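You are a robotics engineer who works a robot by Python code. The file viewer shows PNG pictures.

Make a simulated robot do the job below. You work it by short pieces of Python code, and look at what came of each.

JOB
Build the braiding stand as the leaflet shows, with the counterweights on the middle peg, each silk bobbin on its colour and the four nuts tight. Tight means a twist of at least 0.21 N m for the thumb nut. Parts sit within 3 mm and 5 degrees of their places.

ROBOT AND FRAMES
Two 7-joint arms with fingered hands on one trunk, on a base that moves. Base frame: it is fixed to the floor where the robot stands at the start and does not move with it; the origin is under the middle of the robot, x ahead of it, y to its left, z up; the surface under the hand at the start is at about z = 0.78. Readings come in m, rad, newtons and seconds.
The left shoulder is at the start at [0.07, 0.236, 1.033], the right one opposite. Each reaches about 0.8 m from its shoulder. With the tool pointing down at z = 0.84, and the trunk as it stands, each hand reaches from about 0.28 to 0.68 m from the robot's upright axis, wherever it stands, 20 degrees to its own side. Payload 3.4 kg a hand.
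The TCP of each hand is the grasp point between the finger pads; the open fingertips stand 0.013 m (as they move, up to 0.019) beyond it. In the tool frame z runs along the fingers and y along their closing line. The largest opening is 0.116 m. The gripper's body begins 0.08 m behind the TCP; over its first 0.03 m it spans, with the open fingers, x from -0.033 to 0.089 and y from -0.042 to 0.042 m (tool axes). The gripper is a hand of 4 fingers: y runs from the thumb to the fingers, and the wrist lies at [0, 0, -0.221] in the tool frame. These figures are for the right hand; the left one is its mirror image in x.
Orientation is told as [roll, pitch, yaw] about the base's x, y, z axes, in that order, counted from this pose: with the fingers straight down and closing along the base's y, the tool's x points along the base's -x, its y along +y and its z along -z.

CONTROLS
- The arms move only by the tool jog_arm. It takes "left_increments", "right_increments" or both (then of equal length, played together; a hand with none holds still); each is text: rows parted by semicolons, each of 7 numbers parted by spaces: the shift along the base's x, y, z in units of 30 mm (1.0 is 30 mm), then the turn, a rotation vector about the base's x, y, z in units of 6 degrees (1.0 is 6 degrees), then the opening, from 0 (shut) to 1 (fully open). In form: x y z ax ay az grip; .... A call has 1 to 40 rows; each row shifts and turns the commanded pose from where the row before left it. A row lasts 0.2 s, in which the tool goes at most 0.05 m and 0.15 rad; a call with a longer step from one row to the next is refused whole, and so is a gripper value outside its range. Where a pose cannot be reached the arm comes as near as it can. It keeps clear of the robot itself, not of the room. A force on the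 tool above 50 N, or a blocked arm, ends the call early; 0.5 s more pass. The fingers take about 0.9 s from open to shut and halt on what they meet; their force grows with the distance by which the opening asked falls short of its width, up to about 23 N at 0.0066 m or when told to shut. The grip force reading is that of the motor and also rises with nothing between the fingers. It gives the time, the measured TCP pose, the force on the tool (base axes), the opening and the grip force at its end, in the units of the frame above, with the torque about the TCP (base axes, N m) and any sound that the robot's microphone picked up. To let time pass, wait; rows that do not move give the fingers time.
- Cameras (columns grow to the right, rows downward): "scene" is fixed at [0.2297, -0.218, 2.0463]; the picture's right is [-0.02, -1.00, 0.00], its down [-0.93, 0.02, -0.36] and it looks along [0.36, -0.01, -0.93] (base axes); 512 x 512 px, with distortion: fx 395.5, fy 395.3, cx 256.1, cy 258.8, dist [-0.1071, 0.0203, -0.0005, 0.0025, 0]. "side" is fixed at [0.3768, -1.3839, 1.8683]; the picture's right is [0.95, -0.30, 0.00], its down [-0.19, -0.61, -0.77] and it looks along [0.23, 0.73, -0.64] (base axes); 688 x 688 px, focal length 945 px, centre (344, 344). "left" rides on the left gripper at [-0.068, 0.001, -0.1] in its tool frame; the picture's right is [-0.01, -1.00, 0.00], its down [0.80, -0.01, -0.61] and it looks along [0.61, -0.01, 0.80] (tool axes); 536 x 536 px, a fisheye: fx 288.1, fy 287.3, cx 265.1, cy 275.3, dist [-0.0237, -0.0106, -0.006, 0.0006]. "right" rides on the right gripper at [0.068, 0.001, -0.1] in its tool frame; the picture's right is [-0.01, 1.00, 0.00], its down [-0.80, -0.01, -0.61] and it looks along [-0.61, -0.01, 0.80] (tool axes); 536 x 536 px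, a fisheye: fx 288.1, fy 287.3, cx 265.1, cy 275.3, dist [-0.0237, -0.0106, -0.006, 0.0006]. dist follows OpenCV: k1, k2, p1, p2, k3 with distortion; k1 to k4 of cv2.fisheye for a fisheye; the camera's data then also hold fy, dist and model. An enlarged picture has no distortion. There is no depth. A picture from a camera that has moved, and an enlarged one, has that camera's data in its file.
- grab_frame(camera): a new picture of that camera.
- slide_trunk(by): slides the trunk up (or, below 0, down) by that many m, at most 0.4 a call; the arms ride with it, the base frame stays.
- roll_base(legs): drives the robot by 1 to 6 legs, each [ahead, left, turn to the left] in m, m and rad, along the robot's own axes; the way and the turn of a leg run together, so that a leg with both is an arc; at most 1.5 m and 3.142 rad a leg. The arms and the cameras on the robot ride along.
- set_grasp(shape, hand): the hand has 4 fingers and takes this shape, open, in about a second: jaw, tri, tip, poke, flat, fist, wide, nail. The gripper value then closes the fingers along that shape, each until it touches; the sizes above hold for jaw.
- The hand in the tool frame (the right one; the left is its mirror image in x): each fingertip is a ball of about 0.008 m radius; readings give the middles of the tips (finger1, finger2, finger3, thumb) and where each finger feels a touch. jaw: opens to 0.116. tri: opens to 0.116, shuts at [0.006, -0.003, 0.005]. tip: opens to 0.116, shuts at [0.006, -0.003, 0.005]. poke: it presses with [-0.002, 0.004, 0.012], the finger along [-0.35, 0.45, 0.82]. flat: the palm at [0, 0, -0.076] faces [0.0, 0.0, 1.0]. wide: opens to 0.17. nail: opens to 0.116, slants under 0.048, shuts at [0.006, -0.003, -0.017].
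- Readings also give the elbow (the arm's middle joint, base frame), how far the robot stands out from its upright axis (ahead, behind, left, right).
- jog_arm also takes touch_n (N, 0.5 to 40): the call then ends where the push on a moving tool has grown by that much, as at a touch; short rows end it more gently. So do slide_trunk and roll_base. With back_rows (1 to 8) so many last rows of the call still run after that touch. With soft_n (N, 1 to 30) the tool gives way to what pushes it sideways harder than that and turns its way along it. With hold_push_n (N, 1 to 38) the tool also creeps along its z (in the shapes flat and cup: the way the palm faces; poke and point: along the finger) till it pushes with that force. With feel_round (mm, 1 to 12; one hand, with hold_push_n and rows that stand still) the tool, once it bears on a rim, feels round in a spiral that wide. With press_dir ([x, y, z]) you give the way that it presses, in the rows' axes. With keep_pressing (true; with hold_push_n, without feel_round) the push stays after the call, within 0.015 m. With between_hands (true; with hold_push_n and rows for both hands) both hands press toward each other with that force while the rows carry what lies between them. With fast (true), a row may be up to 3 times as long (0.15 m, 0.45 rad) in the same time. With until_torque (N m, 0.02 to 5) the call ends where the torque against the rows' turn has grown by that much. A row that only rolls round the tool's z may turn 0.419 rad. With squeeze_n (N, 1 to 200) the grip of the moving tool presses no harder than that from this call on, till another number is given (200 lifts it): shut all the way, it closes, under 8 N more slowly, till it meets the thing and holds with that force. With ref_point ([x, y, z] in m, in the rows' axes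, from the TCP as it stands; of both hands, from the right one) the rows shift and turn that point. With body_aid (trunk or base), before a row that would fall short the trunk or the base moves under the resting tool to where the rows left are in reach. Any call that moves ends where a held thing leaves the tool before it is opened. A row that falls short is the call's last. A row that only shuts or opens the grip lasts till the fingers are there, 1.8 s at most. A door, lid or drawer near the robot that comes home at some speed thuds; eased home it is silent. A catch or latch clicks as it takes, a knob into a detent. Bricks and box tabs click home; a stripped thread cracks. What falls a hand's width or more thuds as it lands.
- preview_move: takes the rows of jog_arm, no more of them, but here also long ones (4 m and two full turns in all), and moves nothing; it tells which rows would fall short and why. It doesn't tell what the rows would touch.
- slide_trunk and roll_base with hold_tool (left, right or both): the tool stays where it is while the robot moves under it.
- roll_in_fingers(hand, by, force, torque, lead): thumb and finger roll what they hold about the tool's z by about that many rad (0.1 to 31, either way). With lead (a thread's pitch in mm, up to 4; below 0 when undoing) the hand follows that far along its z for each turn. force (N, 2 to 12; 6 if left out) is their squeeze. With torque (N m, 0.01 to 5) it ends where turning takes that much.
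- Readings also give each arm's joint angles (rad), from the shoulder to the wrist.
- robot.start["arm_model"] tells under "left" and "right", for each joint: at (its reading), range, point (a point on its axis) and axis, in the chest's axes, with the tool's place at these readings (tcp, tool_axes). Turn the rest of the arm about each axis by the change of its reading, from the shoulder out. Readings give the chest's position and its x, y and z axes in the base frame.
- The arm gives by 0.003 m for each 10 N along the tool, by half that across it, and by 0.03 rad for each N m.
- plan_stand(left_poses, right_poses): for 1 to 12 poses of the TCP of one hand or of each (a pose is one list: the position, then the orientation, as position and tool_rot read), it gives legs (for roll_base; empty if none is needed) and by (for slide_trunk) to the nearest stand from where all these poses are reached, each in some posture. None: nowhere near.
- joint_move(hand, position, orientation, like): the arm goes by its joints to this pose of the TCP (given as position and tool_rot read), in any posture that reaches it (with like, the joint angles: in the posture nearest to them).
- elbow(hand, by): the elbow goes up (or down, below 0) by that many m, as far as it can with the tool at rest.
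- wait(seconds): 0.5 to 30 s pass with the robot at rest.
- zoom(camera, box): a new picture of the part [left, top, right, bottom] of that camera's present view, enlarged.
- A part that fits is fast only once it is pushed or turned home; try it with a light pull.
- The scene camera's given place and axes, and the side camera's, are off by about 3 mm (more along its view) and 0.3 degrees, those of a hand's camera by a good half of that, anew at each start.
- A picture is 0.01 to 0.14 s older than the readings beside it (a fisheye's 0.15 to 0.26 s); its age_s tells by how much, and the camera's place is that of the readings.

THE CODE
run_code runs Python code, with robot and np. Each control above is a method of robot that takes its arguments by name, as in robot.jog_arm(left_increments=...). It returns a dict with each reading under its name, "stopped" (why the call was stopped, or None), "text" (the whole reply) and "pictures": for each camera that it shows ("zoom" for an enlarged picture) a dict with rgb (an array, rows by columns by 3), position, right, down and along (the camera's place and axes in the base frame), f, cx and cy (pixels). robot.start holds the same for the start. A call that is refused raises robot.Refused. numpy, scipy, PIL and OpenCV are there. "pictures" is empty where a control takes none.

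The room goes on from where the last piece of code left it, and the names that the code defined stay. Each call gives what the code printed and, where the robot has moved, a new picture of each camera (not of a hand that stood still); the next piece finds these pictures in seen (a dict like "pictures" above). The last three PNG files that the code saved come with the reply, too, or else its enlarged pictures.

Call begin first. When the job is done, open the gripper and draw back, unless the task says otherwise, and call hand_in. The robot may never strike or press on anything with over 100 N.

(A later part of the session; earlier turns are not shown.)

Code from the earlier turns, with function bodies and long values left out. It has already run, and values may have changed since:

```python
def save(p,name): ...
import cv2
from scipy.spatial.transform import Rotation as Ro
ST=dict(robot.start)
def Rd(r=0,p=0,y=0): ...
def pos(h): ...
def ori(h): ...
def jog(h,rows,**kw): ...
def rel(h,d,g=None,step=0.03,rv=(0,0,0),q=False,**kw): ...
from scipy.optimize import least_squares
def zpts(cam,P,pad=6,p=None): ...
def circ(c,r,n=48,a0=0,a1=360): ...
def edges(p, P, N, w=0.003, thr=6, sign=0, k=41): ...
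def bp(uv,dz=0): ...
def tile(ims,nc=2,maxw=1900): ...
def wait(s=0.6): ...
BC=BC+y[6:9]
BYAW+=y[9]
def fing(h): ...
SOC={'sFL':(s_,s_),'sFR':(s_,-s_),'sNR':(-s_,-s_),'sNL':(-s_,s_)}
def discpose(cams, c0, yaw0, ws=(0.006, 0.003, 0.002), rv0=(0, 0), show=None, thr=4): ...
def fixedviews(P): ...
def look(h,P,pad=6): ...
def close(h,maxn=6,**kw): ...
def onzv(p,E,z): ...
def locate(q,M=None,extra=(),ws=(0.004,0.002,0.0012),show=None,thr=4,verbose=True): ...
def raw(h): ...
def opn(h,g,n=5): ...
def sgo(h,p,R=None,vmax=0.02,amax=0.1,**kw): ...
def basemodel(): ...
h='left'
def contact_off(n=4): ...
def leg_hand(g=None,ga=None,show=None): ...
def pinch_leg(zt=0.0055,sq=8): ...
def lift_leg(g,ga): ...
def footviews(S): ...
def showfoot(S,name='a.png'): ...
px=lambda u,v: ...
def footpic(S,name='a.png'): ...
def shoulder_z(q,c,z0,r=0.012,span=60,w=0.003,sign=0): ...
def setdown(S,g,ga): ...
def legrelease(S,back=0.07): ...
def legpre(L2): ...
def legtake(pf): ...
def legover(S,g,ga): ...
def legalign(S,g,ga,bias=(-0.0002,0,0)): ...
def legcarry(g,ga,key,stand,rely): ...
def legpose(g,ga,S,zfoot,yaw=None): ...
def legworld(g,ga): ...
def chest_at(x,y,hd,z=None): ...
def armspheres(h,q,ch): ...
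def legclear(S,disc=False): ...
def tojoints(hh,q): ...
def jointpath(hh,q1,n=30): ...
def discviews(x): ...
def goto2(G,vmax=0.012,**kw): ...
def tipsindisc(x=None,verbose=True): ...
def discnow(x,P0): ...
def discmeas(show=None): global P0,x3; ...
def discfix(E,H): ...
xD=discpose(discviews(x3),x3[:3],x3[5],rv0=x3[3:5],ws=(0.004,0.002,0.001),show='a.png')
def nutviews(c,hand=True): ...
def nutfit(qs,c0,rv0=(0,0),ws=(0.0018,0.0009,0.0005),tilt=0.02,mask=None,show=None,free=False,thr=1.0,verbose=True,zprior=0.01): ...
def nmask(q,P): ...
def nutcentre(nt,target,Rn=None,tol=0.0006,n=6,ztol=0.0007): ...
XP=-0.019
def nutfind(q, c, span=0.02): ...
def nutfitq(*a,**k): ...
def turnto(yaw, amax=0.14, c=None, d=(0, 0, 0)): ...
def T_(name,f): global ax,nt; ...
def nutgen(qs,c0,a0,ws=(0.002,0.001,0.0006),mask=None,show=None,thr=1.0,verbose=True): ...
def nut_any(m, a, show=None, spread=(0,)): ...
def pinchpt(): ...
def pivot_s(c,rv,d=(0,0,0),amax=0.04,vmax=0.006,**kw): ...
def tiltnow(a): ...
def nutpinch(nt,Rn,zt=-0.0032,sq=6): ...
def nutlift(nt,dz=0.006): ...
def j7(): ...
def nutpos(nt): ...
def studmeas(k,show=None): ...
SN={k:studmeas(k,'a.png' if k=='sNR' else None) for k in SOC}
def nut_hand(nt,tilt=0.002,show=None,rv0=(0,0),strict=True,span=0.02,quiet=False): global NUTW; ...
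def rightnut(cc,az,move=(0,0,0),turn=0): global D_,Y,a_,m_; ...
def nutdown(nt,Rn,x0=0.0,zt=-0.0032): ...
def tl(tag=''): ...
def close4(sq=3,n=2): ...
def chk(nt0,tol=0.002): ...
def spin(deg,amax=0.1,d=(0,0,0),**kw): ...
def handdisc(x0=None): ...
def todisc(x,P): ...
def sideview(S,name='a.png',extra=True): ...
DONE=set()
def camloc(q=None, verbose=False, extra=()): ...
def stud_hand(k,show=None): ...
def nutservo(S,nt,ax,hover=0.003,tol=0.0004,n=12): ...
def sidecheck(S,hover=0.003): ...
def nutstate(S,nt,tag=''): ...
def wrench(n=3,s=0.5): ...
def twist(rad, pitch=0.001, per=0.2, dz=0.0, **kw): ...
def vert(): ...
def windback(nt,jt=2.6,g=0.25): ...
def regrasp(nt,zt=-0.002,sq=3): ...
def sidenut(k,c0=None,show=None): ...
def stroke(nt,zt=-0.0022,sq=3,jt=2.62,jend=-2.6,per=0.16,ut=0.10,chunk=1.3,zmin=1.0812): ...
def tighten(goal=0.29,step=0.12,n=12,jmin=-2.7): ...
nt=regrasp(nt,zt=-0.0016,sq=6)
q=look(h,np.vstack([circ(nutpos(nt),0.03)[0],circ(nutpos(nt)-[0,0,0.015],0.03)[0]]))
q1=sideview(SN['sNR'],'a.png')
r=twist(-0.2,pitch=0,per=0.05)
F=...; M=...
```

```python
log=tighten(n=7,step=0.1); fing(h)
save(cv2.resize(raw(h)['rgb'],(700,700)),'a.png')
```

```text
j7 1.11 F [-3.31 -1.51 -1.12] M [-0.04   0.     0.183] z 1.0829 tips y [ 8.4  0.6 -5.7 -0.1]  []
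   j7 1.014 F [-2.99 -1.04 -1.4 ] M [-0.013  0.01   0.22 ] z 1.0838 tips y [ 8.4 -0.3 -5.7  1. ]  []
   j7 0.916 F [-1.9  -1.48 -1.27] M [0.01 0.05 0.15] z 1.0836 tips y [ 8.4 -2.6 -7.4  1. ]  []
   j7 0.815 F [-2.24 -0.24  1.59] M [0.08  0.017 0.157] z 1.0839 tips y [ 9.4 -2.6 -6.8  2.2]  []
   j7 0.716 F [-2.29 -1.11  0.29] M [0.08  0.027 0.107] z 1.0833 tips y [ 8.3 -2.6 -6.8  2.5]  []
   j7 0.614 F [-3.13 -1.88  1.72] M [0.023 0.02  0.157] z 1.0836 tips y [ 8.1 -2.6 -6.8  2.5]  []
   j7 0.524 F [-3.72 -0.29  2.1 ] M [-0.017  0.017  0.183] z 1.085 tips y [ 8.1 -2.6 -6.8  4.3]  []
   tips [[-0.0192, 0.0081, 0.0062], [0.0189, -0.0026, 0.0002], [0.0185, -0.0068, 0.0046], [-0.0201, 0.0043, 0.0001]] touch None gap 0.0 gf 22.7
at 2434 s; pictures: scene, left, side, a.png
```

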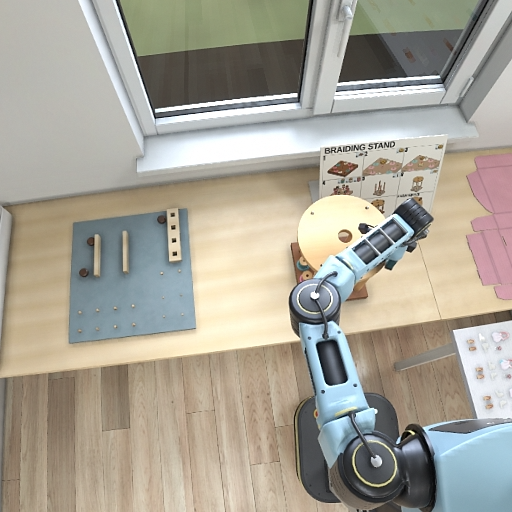

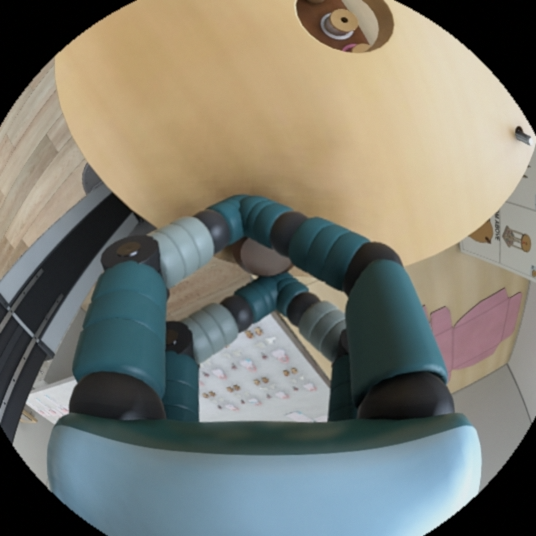

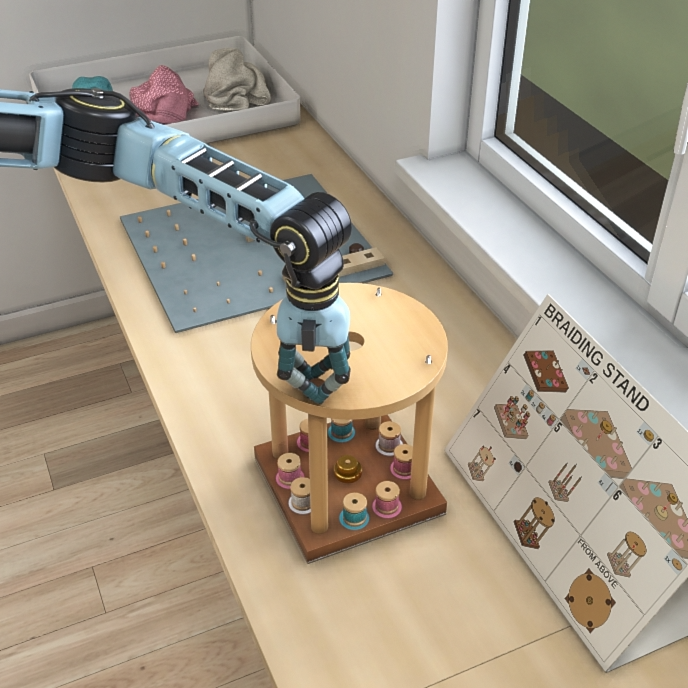

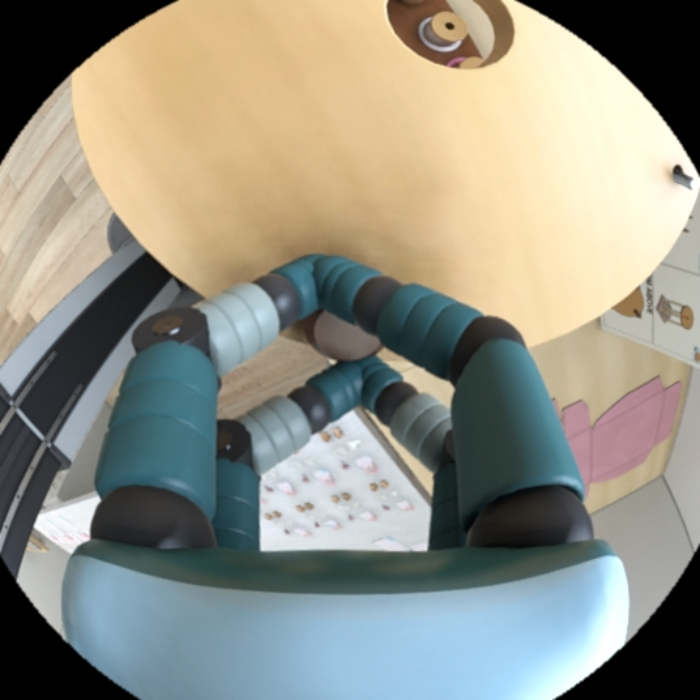

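```python
rel(h,[-0.0012,0,0.0008],q=True); F,M=wrench(1); print(F.round(2),M.round(3),pos(h)); tl('  ')
r=twist(-0.1,pitch=0,per=0.05); F,M=wrench(1); print(F.round(2),M.round(3),pos(h)); tl('  ')
jog(h,[[0,0,0,0,0,0,0]]*4,squeeze_n=3); F,M=wrench(1); print(F.round(2),M.round(3),pos(h)); tl('  ')
for g in (0.03,0.06,0.1,0.15,0.25):
    jog(h,[[0,0,0,0,0,0,g]]*3); F,M=wrench(1); print(g,F.round(2),M.round(3),pos(h)); tl('  ')
    if np.linalg.norm(F)>4: break
save(cv2.resize(raw(h)['rgb'],(700,700)),'a.png')
```

```text
[-2.85  0.01  1.51] [0.01 0.02 0.17] [ 0.601  -0.5544  1.0851]
   y [ 8.1 -2.6 -6.8  3. ] z [6.2 0.2 4.6 0.6] gf 22.8 gap 0.0 touch [0, 0, 0, 0] 
[-1.5  -0.24  1.5 ] [ 0.   -0.04  0.  ] [ 0.5995 -0.5538  1.0833]
   y [ 7.7 -2.6 -6.7  3. ] z [4.2 0.2 4.2 0.6] gf 20.3 gap 0.0 touch [0, 0, 0, 0] 
[-2.01  0.23  3.68] [-0.02  0.02  0.04] [ 0.5997 -0.5535  1.0851]
   y [ 8.7  3.4 -6.8  1. ] z [5.8 2.7 4.5 1.1] gf 3.2 gap 0.0 touch [0, 0, 1, 0] 
0.03 [-6.61  1.62  5.83] [ 0.05 -0.01  0.09] [ 0.5969 -0.554   1.0885]
   y [ 10.2   9.2 -12.   -7.5] z [5.1 5.1 5.7 4.1] gf 0.0 gap 0.004 touch [0, 0, 1, 1]
at 2441 s; pictures: scene, left, side, a.png
```

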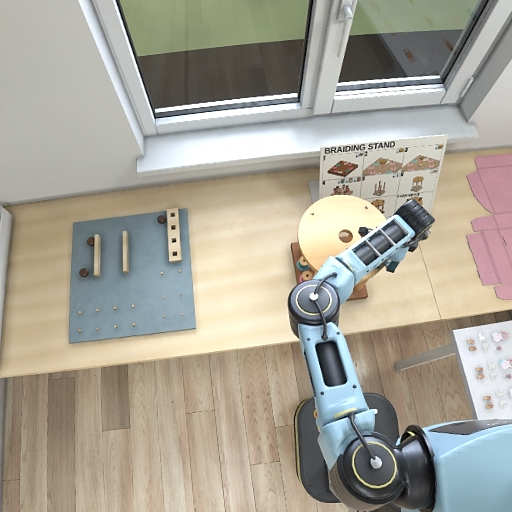

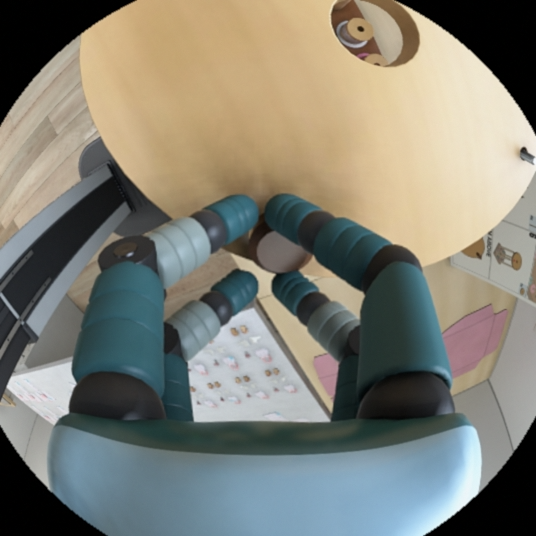

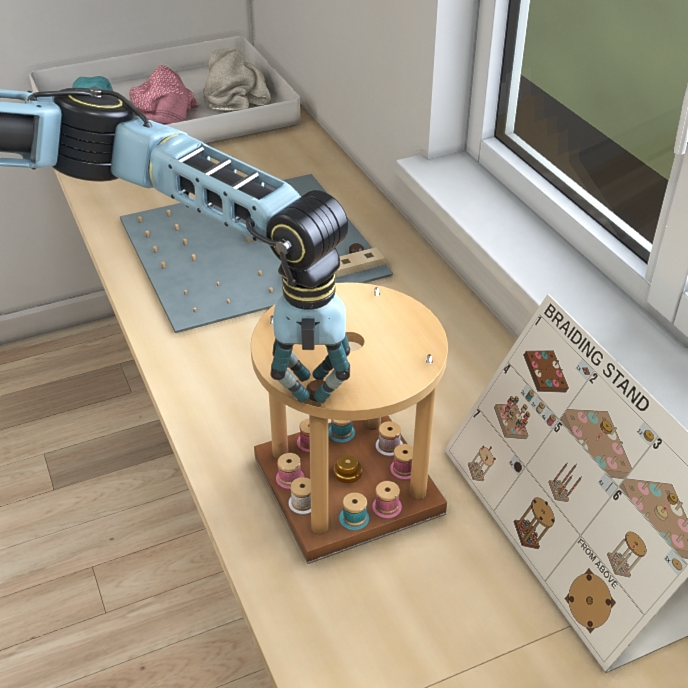

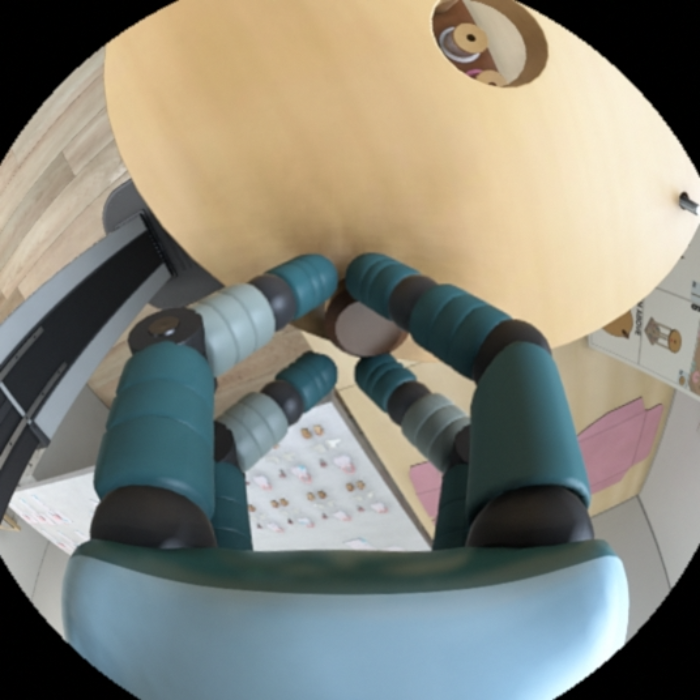

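```python
for i in range(5):
    rel(h,[0,0,0.0025],q=True); F,M=wrench(1); print(F.round(2),M.round(3),pos(h)); tl('  ')
    if np.linalg.norm(F)<0.7: break
if np.linalg.norm(F)<1:
    opn(h,0.3); rel(h,[0,0,0.03]); 
V=fixedviews(np.vstack([circ(BC,0.16)[0],circ(xD[:3],0.14)[0]])); save(tile([cv2.resize(v['rgb'],(900,900)) for v in V]),'a.png')
```

```text
[-7.17  1.67  4.67] [0.06 0.04 0.14] [ 0.597  -0.5534  1.0877]
   y [ 10.2   9.2 -11.9  -8.6] z [5.1 5.1 4.8 4.1] gf 0.0 gap 0.0035 touch [0, 0, 1, 1] 
[-5.69  2.27  2.71] [0.22 0.06 0.2 ] [ 0.598  -0.5511  1.0907]
   y [ 10.2   9.2 -12.3  -8.9] z [5.1 5.1 6.5 4.4] gf 0.1 gap 0.0022 touch [0, 0, 1, 1] 
[-4.3   1.81  0.15] [ 0.2  -0.03  0.24] [ 0.5993 -0.5525  1.0904]
   y [ 10.2   9.2 -10.9  -9.9] z [5.1 5.1 5.4 5.9] gf 0.1 gap 0.004 touch [0, 0, 1, 1] 
[-3.61  1.95 -3.31] [ 0.27 -0.02  0.22] [ 0.5994 -0.552   1.0922]
   y [10.2  9.2 -9.7 -9.9] z [5.1 5.1 5.  5.9] gf 0.0 gap 0.004 touch [0, 0, 1, 1] 
[ 0.18 -0.11  0.24] [-0.01 -0.02 -0.02] [ 0.6004 -0.5527  1.0959]
   y [ 10.2  11.5  -6.8 -11.9] z [5.1 4.9 4.  5.3] gf 0.0 gap 0.0034 touch [0, 0, 0, 0] 
L t 2450.9 p [ 0.6    -0.5547  1.1251] rot [ 0.2  0.3 71.7] F [-0.8, 0.1, -0.3] M [0.02, -0.03, 0.01] gap 0.0347 gf 0.1
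at 2451 s; pictures: scene, left, side, a.png
```

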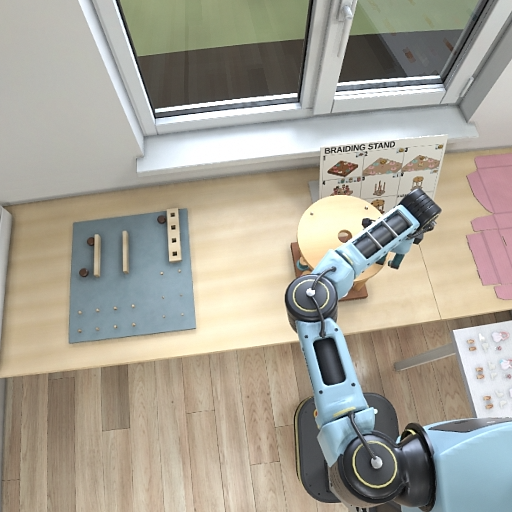

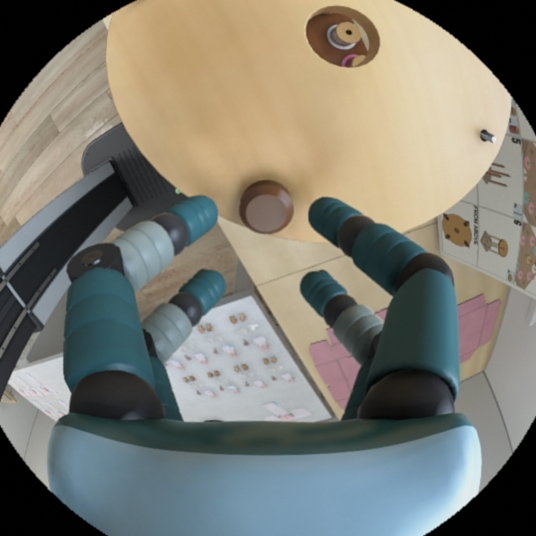

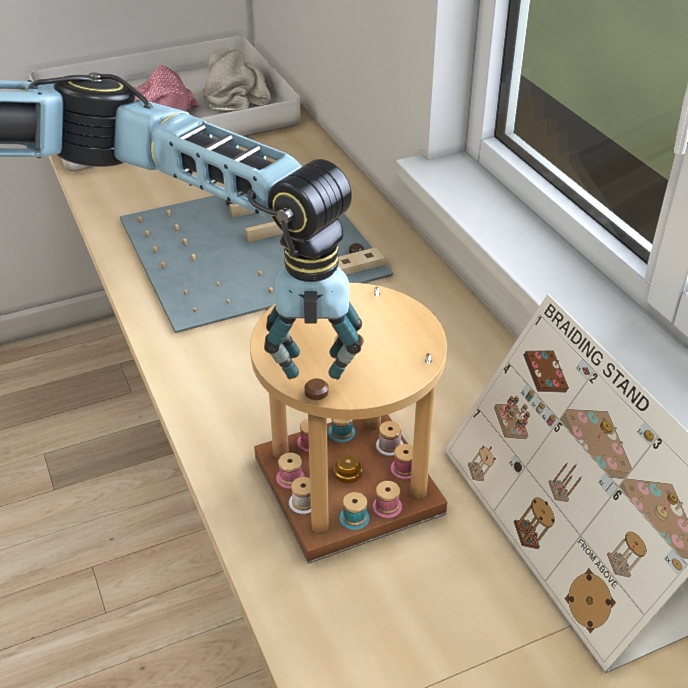

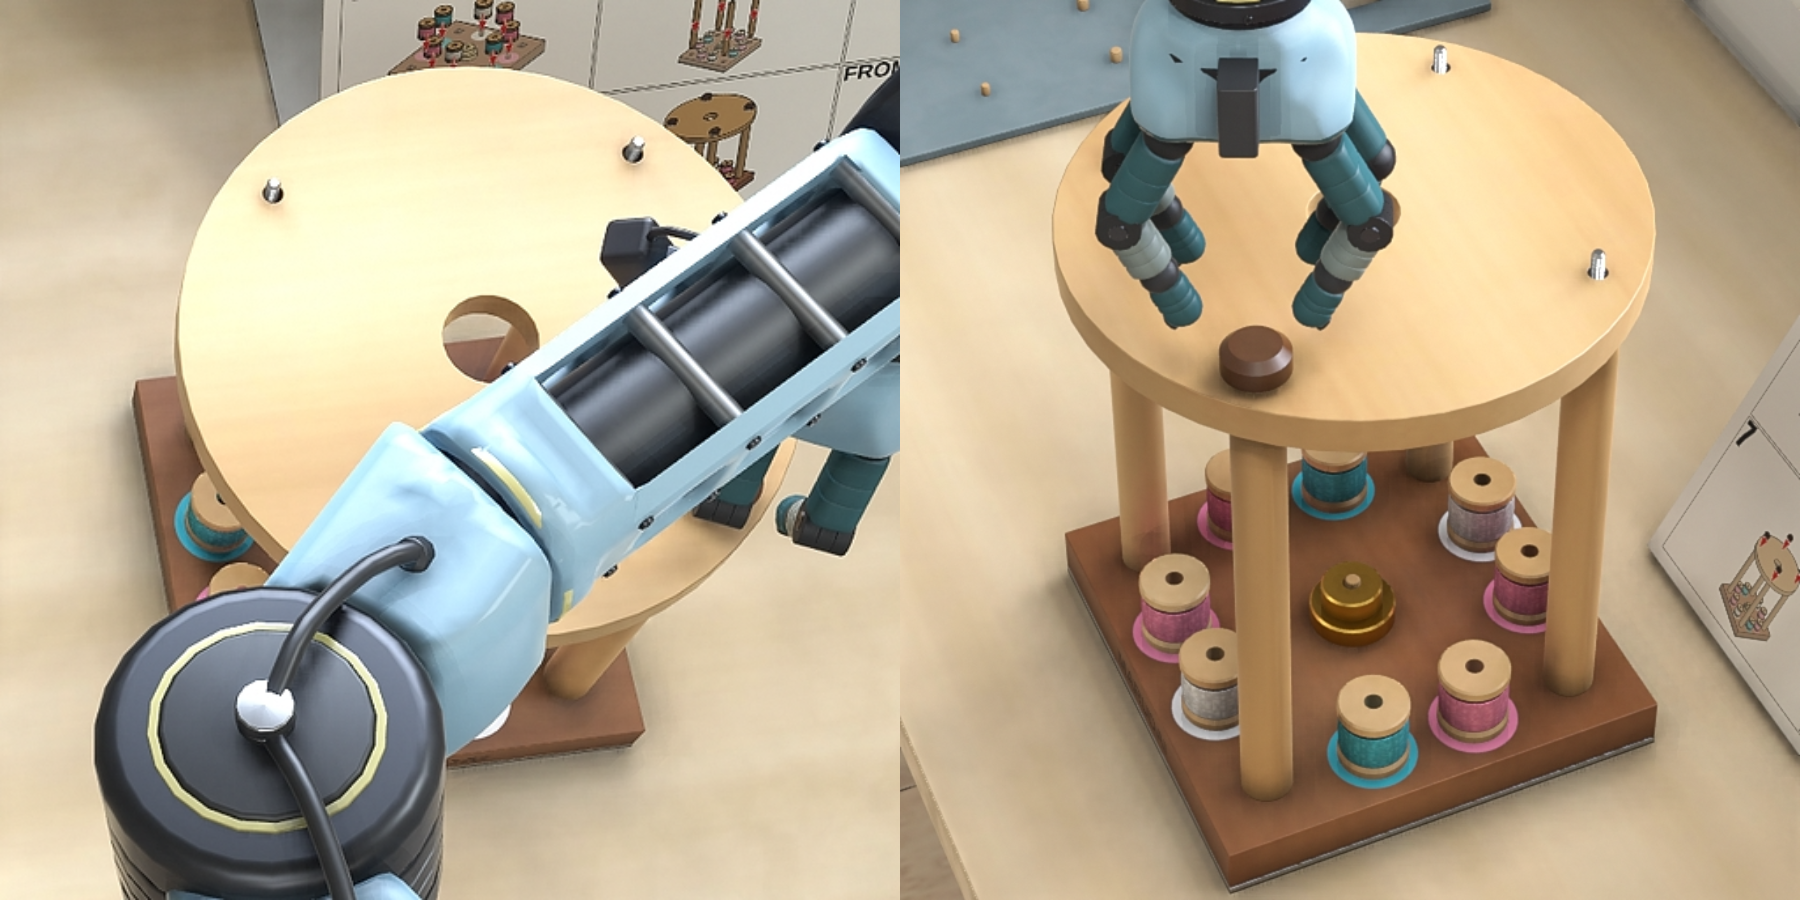

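```python
def standcheck(show=None):
    x=discpose(discviews(xD),xD[:3],xD[5],show=show)
    print('   disc off base centre',((x[:2]-BC[:2])*1e3).round(2),'yaw off',np.degrees(x[5]-BYAW).round(2),'height',((x[2]-1.0658)*1e3).round(2))
    P=np.array([bp((a*0.11,b*0.11)) for a in(-1,1) for b in(-1,1)])
    for q in fixedviews(P): locate(q)
    return x
x=standcheck('a.png')
```

```text
disc c [ 0.6726 -0.4689  1.0662] tilt [-0.    0.29] yaw 6.13 n 231 res 0.41
   disc off base centre [1.54 0.16] yaw off -0.08 height 0.41
Traceback (most recent call last):
  File "code177", line 7, in <module>
    x=standcheck('a.png')
  File "code177", line 5, in standcheck
    for q in fixedviews(P): locate(q)
                            ~~~~~~^^^
  File "code44", line 38, in locate
    M=M or basemodel(); x=np.zeros(6); sm(q); hand=q['cam'] in('left','right')
           ~~~~~~~~~^^
  File "code56", line 6, in basemodel
    M.append(sq(bp((0,0)),BH,BYAW,30,0.95)+(1,'b'))
             ~~^^^^^^^^^^^^^^^^^^^^^^^^^^^
TypeError: 'int' object is not callable
at 2451 s; pictures: a.png
```

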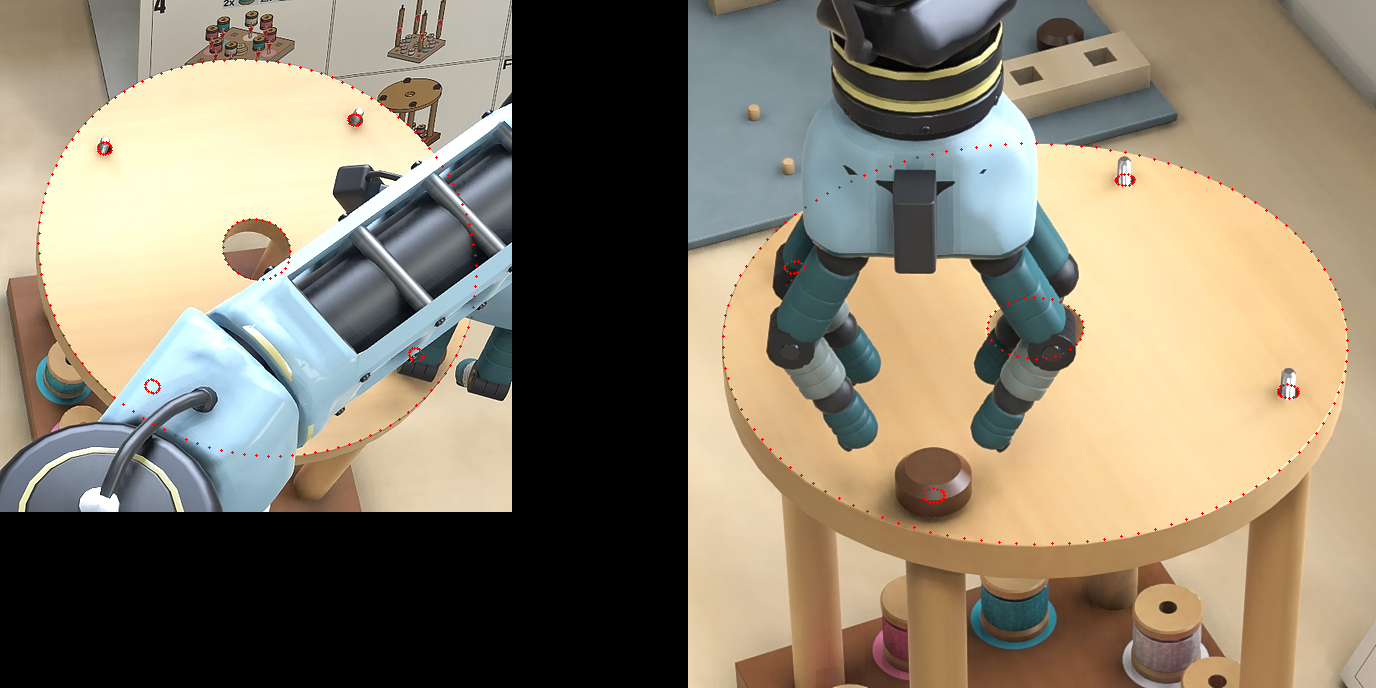

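```python
import linecache,re
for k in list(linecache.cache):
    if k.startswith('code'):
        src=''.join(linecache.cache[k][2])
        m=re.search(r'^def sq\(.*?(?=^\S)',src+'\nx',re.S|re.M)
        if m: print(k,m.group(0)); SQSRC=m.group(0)
exec(SQSRC)
x=standcheck()
```

```text
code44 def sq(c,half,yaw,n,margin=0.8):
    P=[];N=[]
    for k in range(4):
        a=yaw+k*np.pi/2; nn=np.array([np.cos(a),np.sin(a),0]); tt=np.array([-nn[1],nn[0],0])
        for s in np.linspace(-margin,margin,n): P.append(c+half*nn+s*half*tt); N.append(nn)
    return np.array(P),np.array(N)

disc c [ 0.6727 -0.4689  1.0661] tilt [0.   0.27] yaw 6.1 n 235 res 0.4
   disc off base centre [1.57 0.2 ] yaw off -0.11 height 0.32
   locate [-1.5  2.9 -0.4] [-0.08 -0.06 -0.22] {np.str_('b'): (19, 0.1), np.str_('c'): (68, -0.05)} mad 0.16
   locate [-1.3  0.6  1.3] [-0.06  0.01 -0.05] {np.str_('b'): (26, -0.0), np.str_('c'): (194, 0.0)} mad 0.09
at 2451 s; pictures: 4474_zoom.png, 4476_zoom.png, 4478_zoom.png
```

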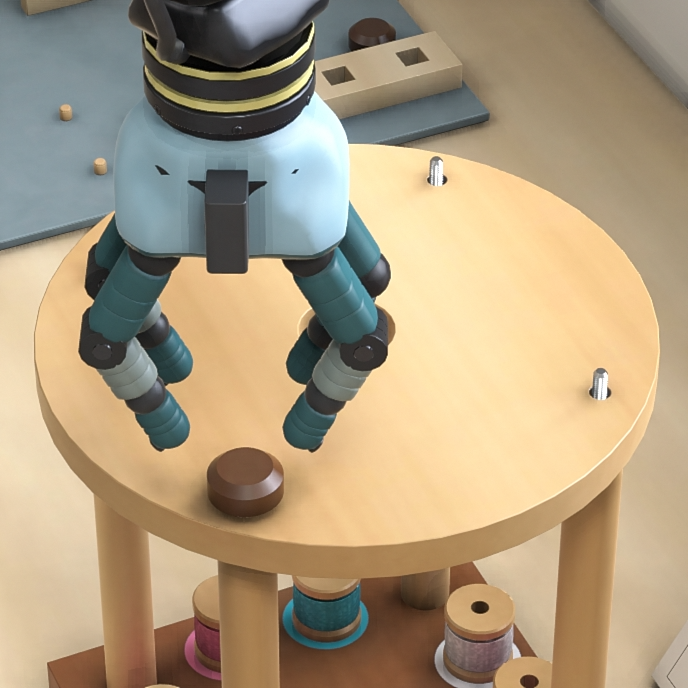

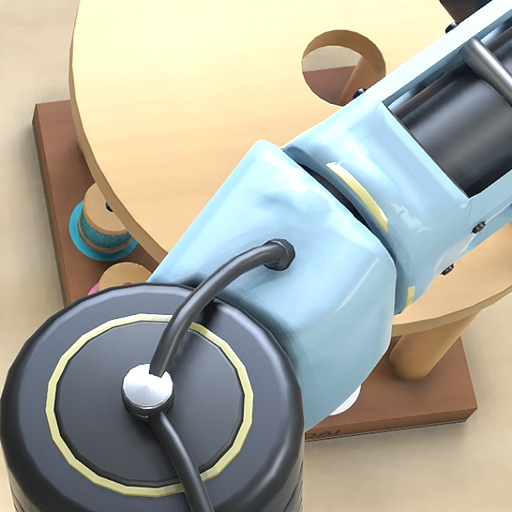

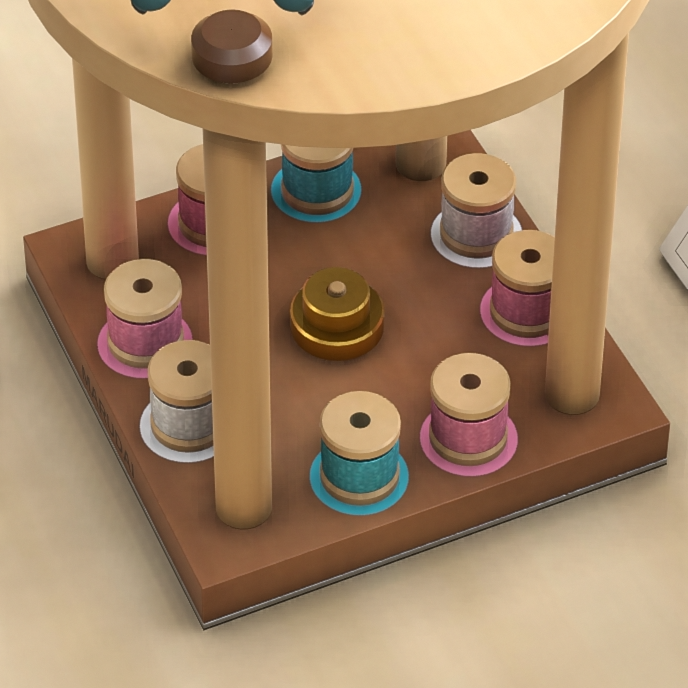

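```python
BC0=BC.copy(); BYAW0=BYAW
def basepose(update=True):
    global BC,BYAW
    P=np.array([bp((a*0.11,b*0.11)) for a in(-1,1) for b in(-1,1)]); V=fixedviews(P); M=basemodel(); x=np.zeros(3)
    tf=lambda P,x: BC+Ro.from_rotvec([0,0,x[2]]).apply(P-BC)+[x[0],x[1],0]
    for w in(0.004,0.002,0.0012):
        D=[]
        for q in V:
            for P,N,sg,tg in M:
                m=np.ones(len(P),bool)
                if tg=='b': m&=((q['position']-P)*N).sum(1)<0
                if m.sum()<2: continue
                E,ok,b=edges(q,tf(P[m],x),N[m],w=w,thr=4,sign=sg)
                if ok.sum(): D.append((P[m][ok],N[m][ok],onzv(q,E[ok],P[m][ok][:,2])))
        P,N,W=[np.vstack(v) for v in zip(*D)]
        s=least_squares(lambda x:((W-tf(P,x))*N).sum(1)/0.0002,x,loss='cauchy',f_scale=1.5,x_scale=[0.001,0.001,0.01]); x=s.x
    c=BC+[x[0],x[1],0]; y=BYAW+x[2]; print('   base moved in all',((c-BC0)*1e3).round(2),'deg',np.degrees(y-BYAW0).round(2),'n',len(P),'mad %.2f'%np.median(abs(s.fun)*0.2))
    if update: BC=c; BYAW=y
def standcheck(show=None):
    global xD
    basepose(); x=discpose(discviews(xD),xD[:3],xD[5],show=show)
    print('   disc off base centre',((x[:2]-BC[:2])*1e3).round(2),'yaw off',np.degrees(x[5]-BYAW).round(2),'height',((x[2]-1.0658)*1e3).round(2)); xD=x
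    return x
x=standcheck()
ims=[]
for k in('sNR','sFR','sNL'):
    c=bp(SOC[k]); ims.append(cv2.resize(zpts('side',np.vstack([circ(c,0.018)[0],circ(c+[0,0,0.015],0.018)[0]]),pad=1)['rgb'],(600,600)))
save(tile(ims,3),'a.png')
```

```text
   base moved in all [0.76 0.44 0.  ] deg 0.05 n 304 mad 0.12
disc c [ 0.6726 -0.4689  1.0661] tilt [-0.01  0.26] yaw 6.1 n 232 res 0.39
   disc off base centre [ 0.81 -0.22] yaw off -0.16 height 0.33
at 2451 s; pictures: a.png
```

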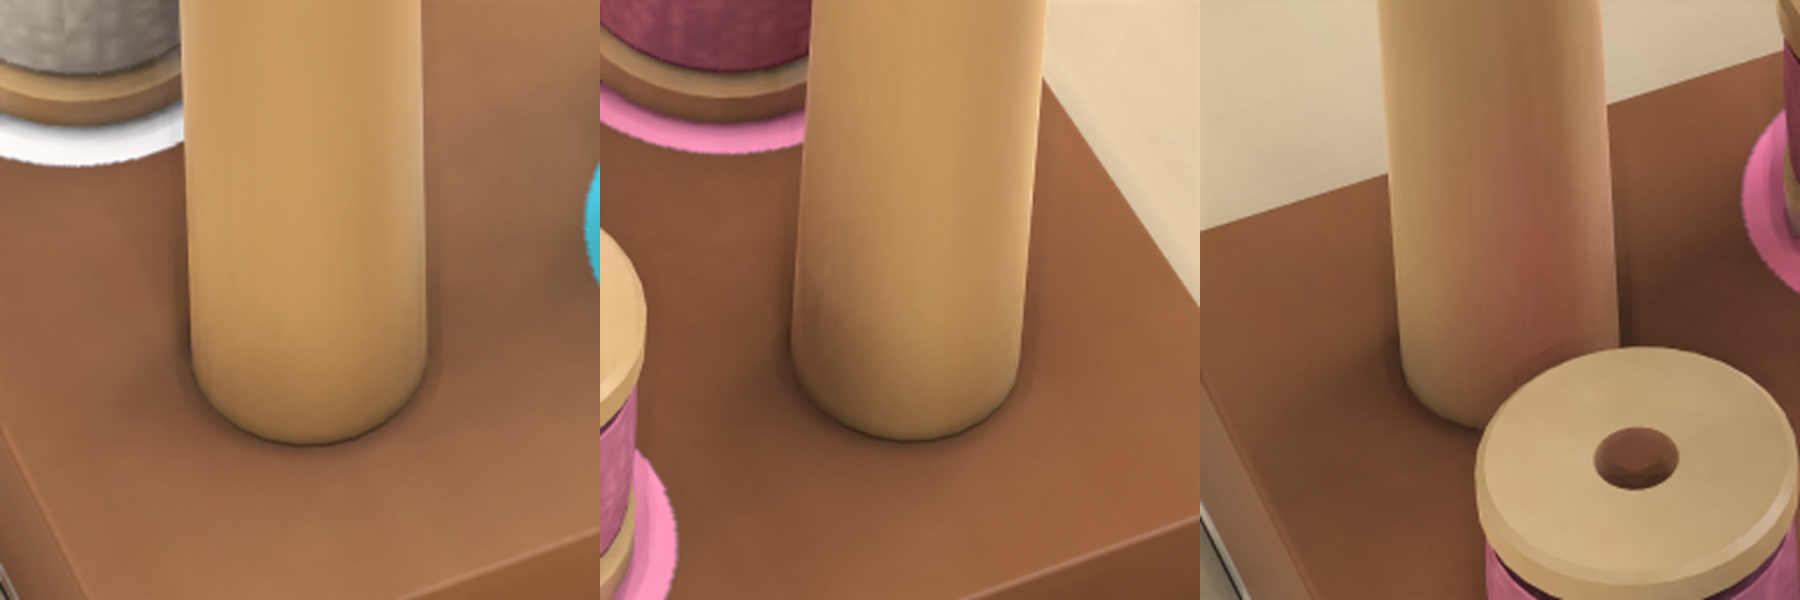

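```python
DONE=set(DONE)|{'sNR'}
C=np.r_[0.6030,-0.5545,1.0820]
R0=ori(h); yaw=np.degrees(ST['left_tool_rot'][2]); Rn=Rd(0,0,yaw)
opn(h,0.33); sgo(h,C-Rn@np.array([XP,0,0.014]),Rn,vmax=0.008)
nt=ori(h).T@(C-pos(h)); nt,ax=nut_hand(nt); print(nutpos(nt))
nt=nutcentre(nt,np.array([XP,0,0.008]),Rn,ztol=0.003,tol=0.001,n=3)
nt=nutcentre(nt,np.array([XP,0,-0.002]),Rn,tol=0.0005,ztol=0.0006,n=6)
print(pos(h),wrench(2))
for s_ in (3,6,10,15,200):
    close(h,squeeze_n=s_); F,M=wrench(2); print(s_,F.round(2),M.round(3),pos(h))
    if np.linalg.norm(F[:2])>3: break
q=look(h,np.vstack([circ(nutpos(nt),0.035)[0],circ(nutpos(nt)-[0,0,0.015],0.035)[0]])); q1=sideview(SN['sNR'],'a.png')
save(tile([cv2.resize(q['rgb'],(700,700)),cv2.resize(q1['rgb'],(700,700))]),'a.png')
```

```text
L t 2454.3 p [ 0.6179 -0.5642  1.0975] rot [ 0.1 -0.1 71.7] F [0.0, -0.3, -0.9] M [0.02, 0.04, 0.01] gap 0.0372 gf 0.0  
   nut in hand [-5.94 17.2  16.45] lean [-0. -0.] 97 / 104 mad 0.25
[ 0.6029 -0.5746  1.0811]
   nut in hand [-6.29 18.16 15.16] lean [-0.   0.1] 92 / 101 mad 0.24
L t 2456.1 p [ 0.6192 -0.5733  1.0968] rot [ 0.1 -0.2 71.7] F [-0.7, -0.2, 2.5] M [0.04, 0.04, 0.01] gap 0.0373 gf 0.0 STOP: stopped in row 4 (left hand): the force on the tool changed by as much as was asked; the commanded pose now lies on the row's line, as far along as the tool got
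   nut in hand [-13.08  22.18  13.21] lean [ 0.1 -0. ] 88 / 93 mad 0.22
L t 2457.6 p [ 0.6187 -0.5731  1.0953] rot [ 0.1 -0.2 71.6] F [0.8, -0.9, 2.5] M [0.05, 0.05, 0.05] gap 0.037 gf 0.0 STOP: stopped in row 2 (left hand): the force on the tool changed by as much as was asked; the commanded pose now lies on the row's line, as far along as the tool got
[ 0.6187 -0.5731  1.0953] (array([ 0.165, -1.095,  3.365]), array([0.065, 0.08 , 0.04 ]))
   tips [[-0.0191, 0.0202, 0.0043], [0.0188, 0.0034, 0.005], [0.0185, -0.0075, 0.0051], [-0.0178, -0.0017, 0.0035]] touch [[-0.0174, 0.0222, 0.0127], None, None, None] gap 0.0 gf 3.2
3 [-1.78  0.71  2.52] [0.085 0.075 0.03 ] [ 0.6182 -0.5724  1.094 ]
   tips [[-0.0189, 0.0141, 0.0029], [0.0194, 0.0057, 0.0046], [0.0191, -0.0072, 0.0039], [-0.0179, 0.0009, 0.0022]] touch None gap 0.0 gf 6.4
6 [ 0.27 -0.02  0.26] [ 0.01  -0.015  0.005] [ 0.6181 -0.5724  1.0947]
   tips [[-0.0188, 0.0128, 0.0022], [0.0191, 0.0043, 0.0049], [0.0186, -0.0055, 0.0046], [-0.0179, 0.0009, 0.0022]] touch None gap 0.0 gf 10.2
10 [-0.06  0.08  0.04] [-0.025 -0.015  0.   ] [ 0.6182 -0.5724  1.0945]
   tips [[-0.0188, 0.0128, 0.0022], [0.0191, 0.0043, 0.0049], [0.0186, -0.0055, 0.0046], [-0.0174, 0.0016, 0.0009]] touch None gap 0.0 gf 14.8
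15 [-0.14 -0.07  0.11] [-0.015  0.02   0.005] [ 0.6182 -0.5724  1.0945]
   tips [[-0.0185, 0.0112, 0.0018], [0.0191, 0.0043, 0.0049], [0.0186, -0.0055, 0.0046], [-0.0174, 0.0016, 0.0009]] touch None gap 0.0 gf 23.3
200 [ 0.08 -0.16 -0.05] [0.005 0.025 0.015] [ 0.6182 -0.5724  1.0945]
at 2475 s; pictures: scene, left, side, a.png
```

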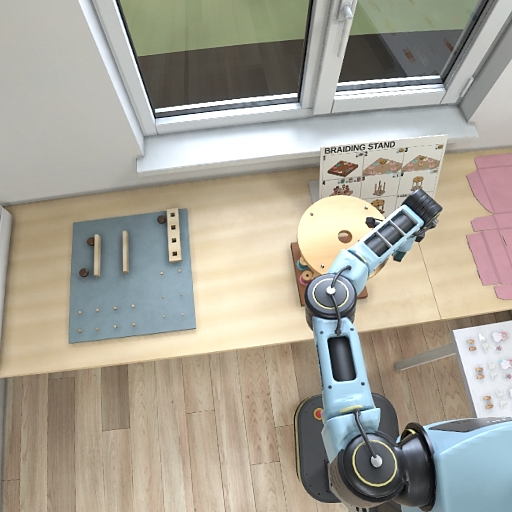

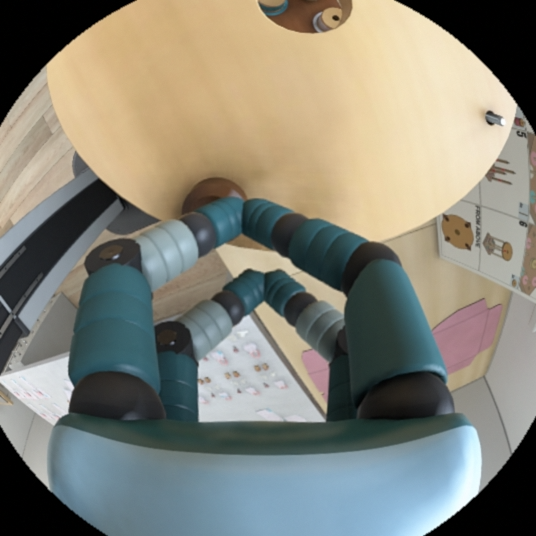

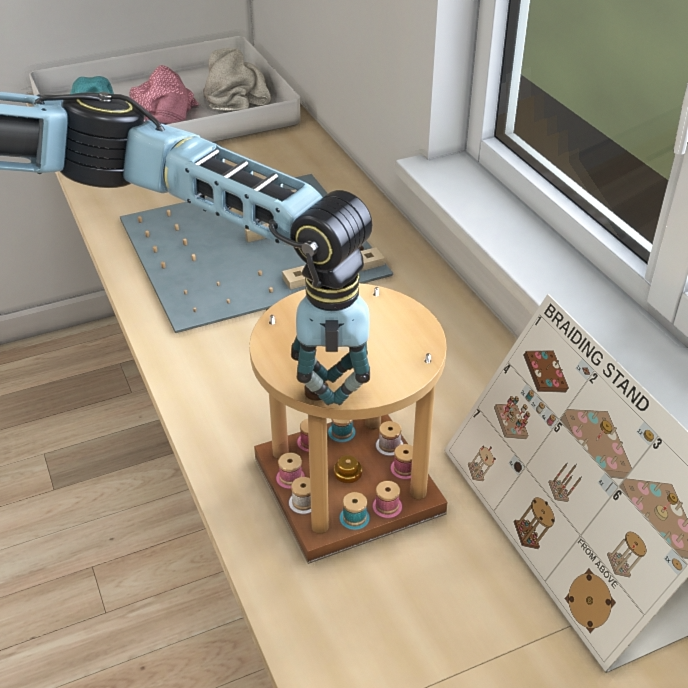

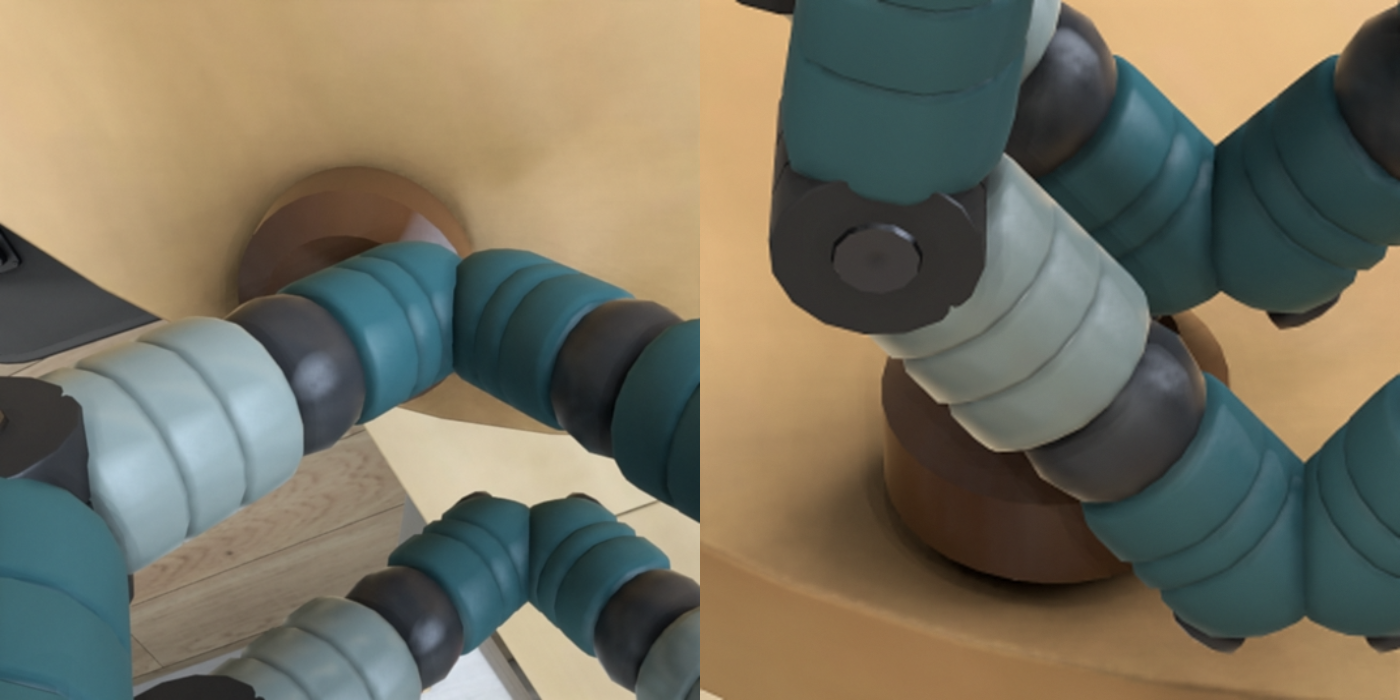

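```python
R0=np.diag([-1.,1,-1]); print(ori(h).round(3))
rel(h,[0,0,0.02]); jog(h,[[0,0,0,0,0,0,0.33]]*6,squeeze_n=3)
import types,dis
def gl(code):
    s={i.argval for i in dis.get_instructions(code) if i.opname in('LOAD_GLOBAL','LOAD_NAME')}
    for c_ in code.co_consts:
        if isinstance(c_,types.CodeType): s|=gl(c_)
    return s
use={}
for n_,f_ in list(globals().items()):
    if isinstance(f_,types.FunctionType) and f_.__code__.co_filename.startswith('code'):
        for g_ in gl(f_.__code__):
            if g_ in globals() and not callable(globals()[g_]) and not isinstance(globals()[g_],types.ModuleType): use.setdefault(g_,[]).append(n_)
for g_,v_ in sorted(use.items()): print(g_,v_[:6])
```

```text
[[-0.314 -0.949  0.   ]
 [-0.949  0.314  0.   ]
 [ 0.     0.    -1.   ]]
L t 2476.0 p [ 0.6191 -0.5717  1.1143] rot [-0.1  0.  71.7] F [-0.2, 0.2, -0.3] M [-0.01, 0.0, 0.01] gap 0.0 gf 23.0  
AM ['fk', 'ik', 'margin']
BC ['bp', 'basefit', 'f', 'handeye2', 'occl', 'seat_bobbin']
BC0 ['basepose']
BH ['basemodel']
BOTD ['bobfit']
BYAW ['bp', 'basemodel', 'legpose', 'showfoot', 'standcheck', 'basepose']
BYAW0 ['basepose']
DC ['dholes']
DONE ['camloc']
DYAW ['dholes']
D_ ['tiltnow', 'rightnut']
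FD ['legpose', 'legworld']
FILLED ['occl', 'seat_bobbin']
FITS ['f']
GR ['jog', 'prev', 'rel', '_go', 'shape', 'prevpath']
HE ['corr', 'mount']
HR ['dholes']
LAST ['fing', 'pick_bobbin', 'seat_bobbin', 'grab_leg', 'contact_off', 'tl']
LEGS ['basemodel', 'occl']
LROW ['grab_leg']
MS ['addmount', 'mount']
NM ['nutfit', '_nutfit']
OB ['pick_bobbin']
P0 ['discmeas']
PC ['pinchpt', 'rightnut']
PEG ['basefit', 'f', 'basemodel', 'occl', 'place_bobbin', 'seat_bobbin']
PROF ['nutgen']
R0 ['Rof', 'rotof']
RB ['pick_bobbin']
RC ['basefit', 'basemodel']
RL ['grab_leg', 'legpre', 'legtake', 'legcarry']
SN ['stud_hand', 'camloc', 'sidenut']
SOC ['basemodel', 'occl', 'legcarry']
ST ['upd', 'pos', 'ori', 'rep', 'tips', 'fing']
STUD ['legclear', 'discmeas', 'studmeas']
TH ['discgrip']
XP ['nut_any', 'nutpinch']
Y ['rightnut']
Y0 ['discgrip']
ZG ['grab_leg', 'legpre']
ZS ['stud_hand']
a_ ['rightnut']
ax ['T_']
e1 ['grab_leg', 'legpre', 'legtake']
h ['fmask', 'centre_on', 'contact_off', 'leg_hand', 'pinch_leg', 'lift_leg']
idx ['f']
k0 ['T2', 'Z0']
k1 ['T2', 'Z1']
keys ['f']
m_ ['rightnut']
mv ['T2', 'Z0', 'Z1']
nt ['T_']
robot ['zoom', 'jog', 'prev', 'zat', 'frame', 'wait']
sc ['px']
views ['f']
x3 ['discmeas']
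xD ['handdisc', 'camloc', 'standcheck']
at 2478 s; pictures: scene, left, side
```

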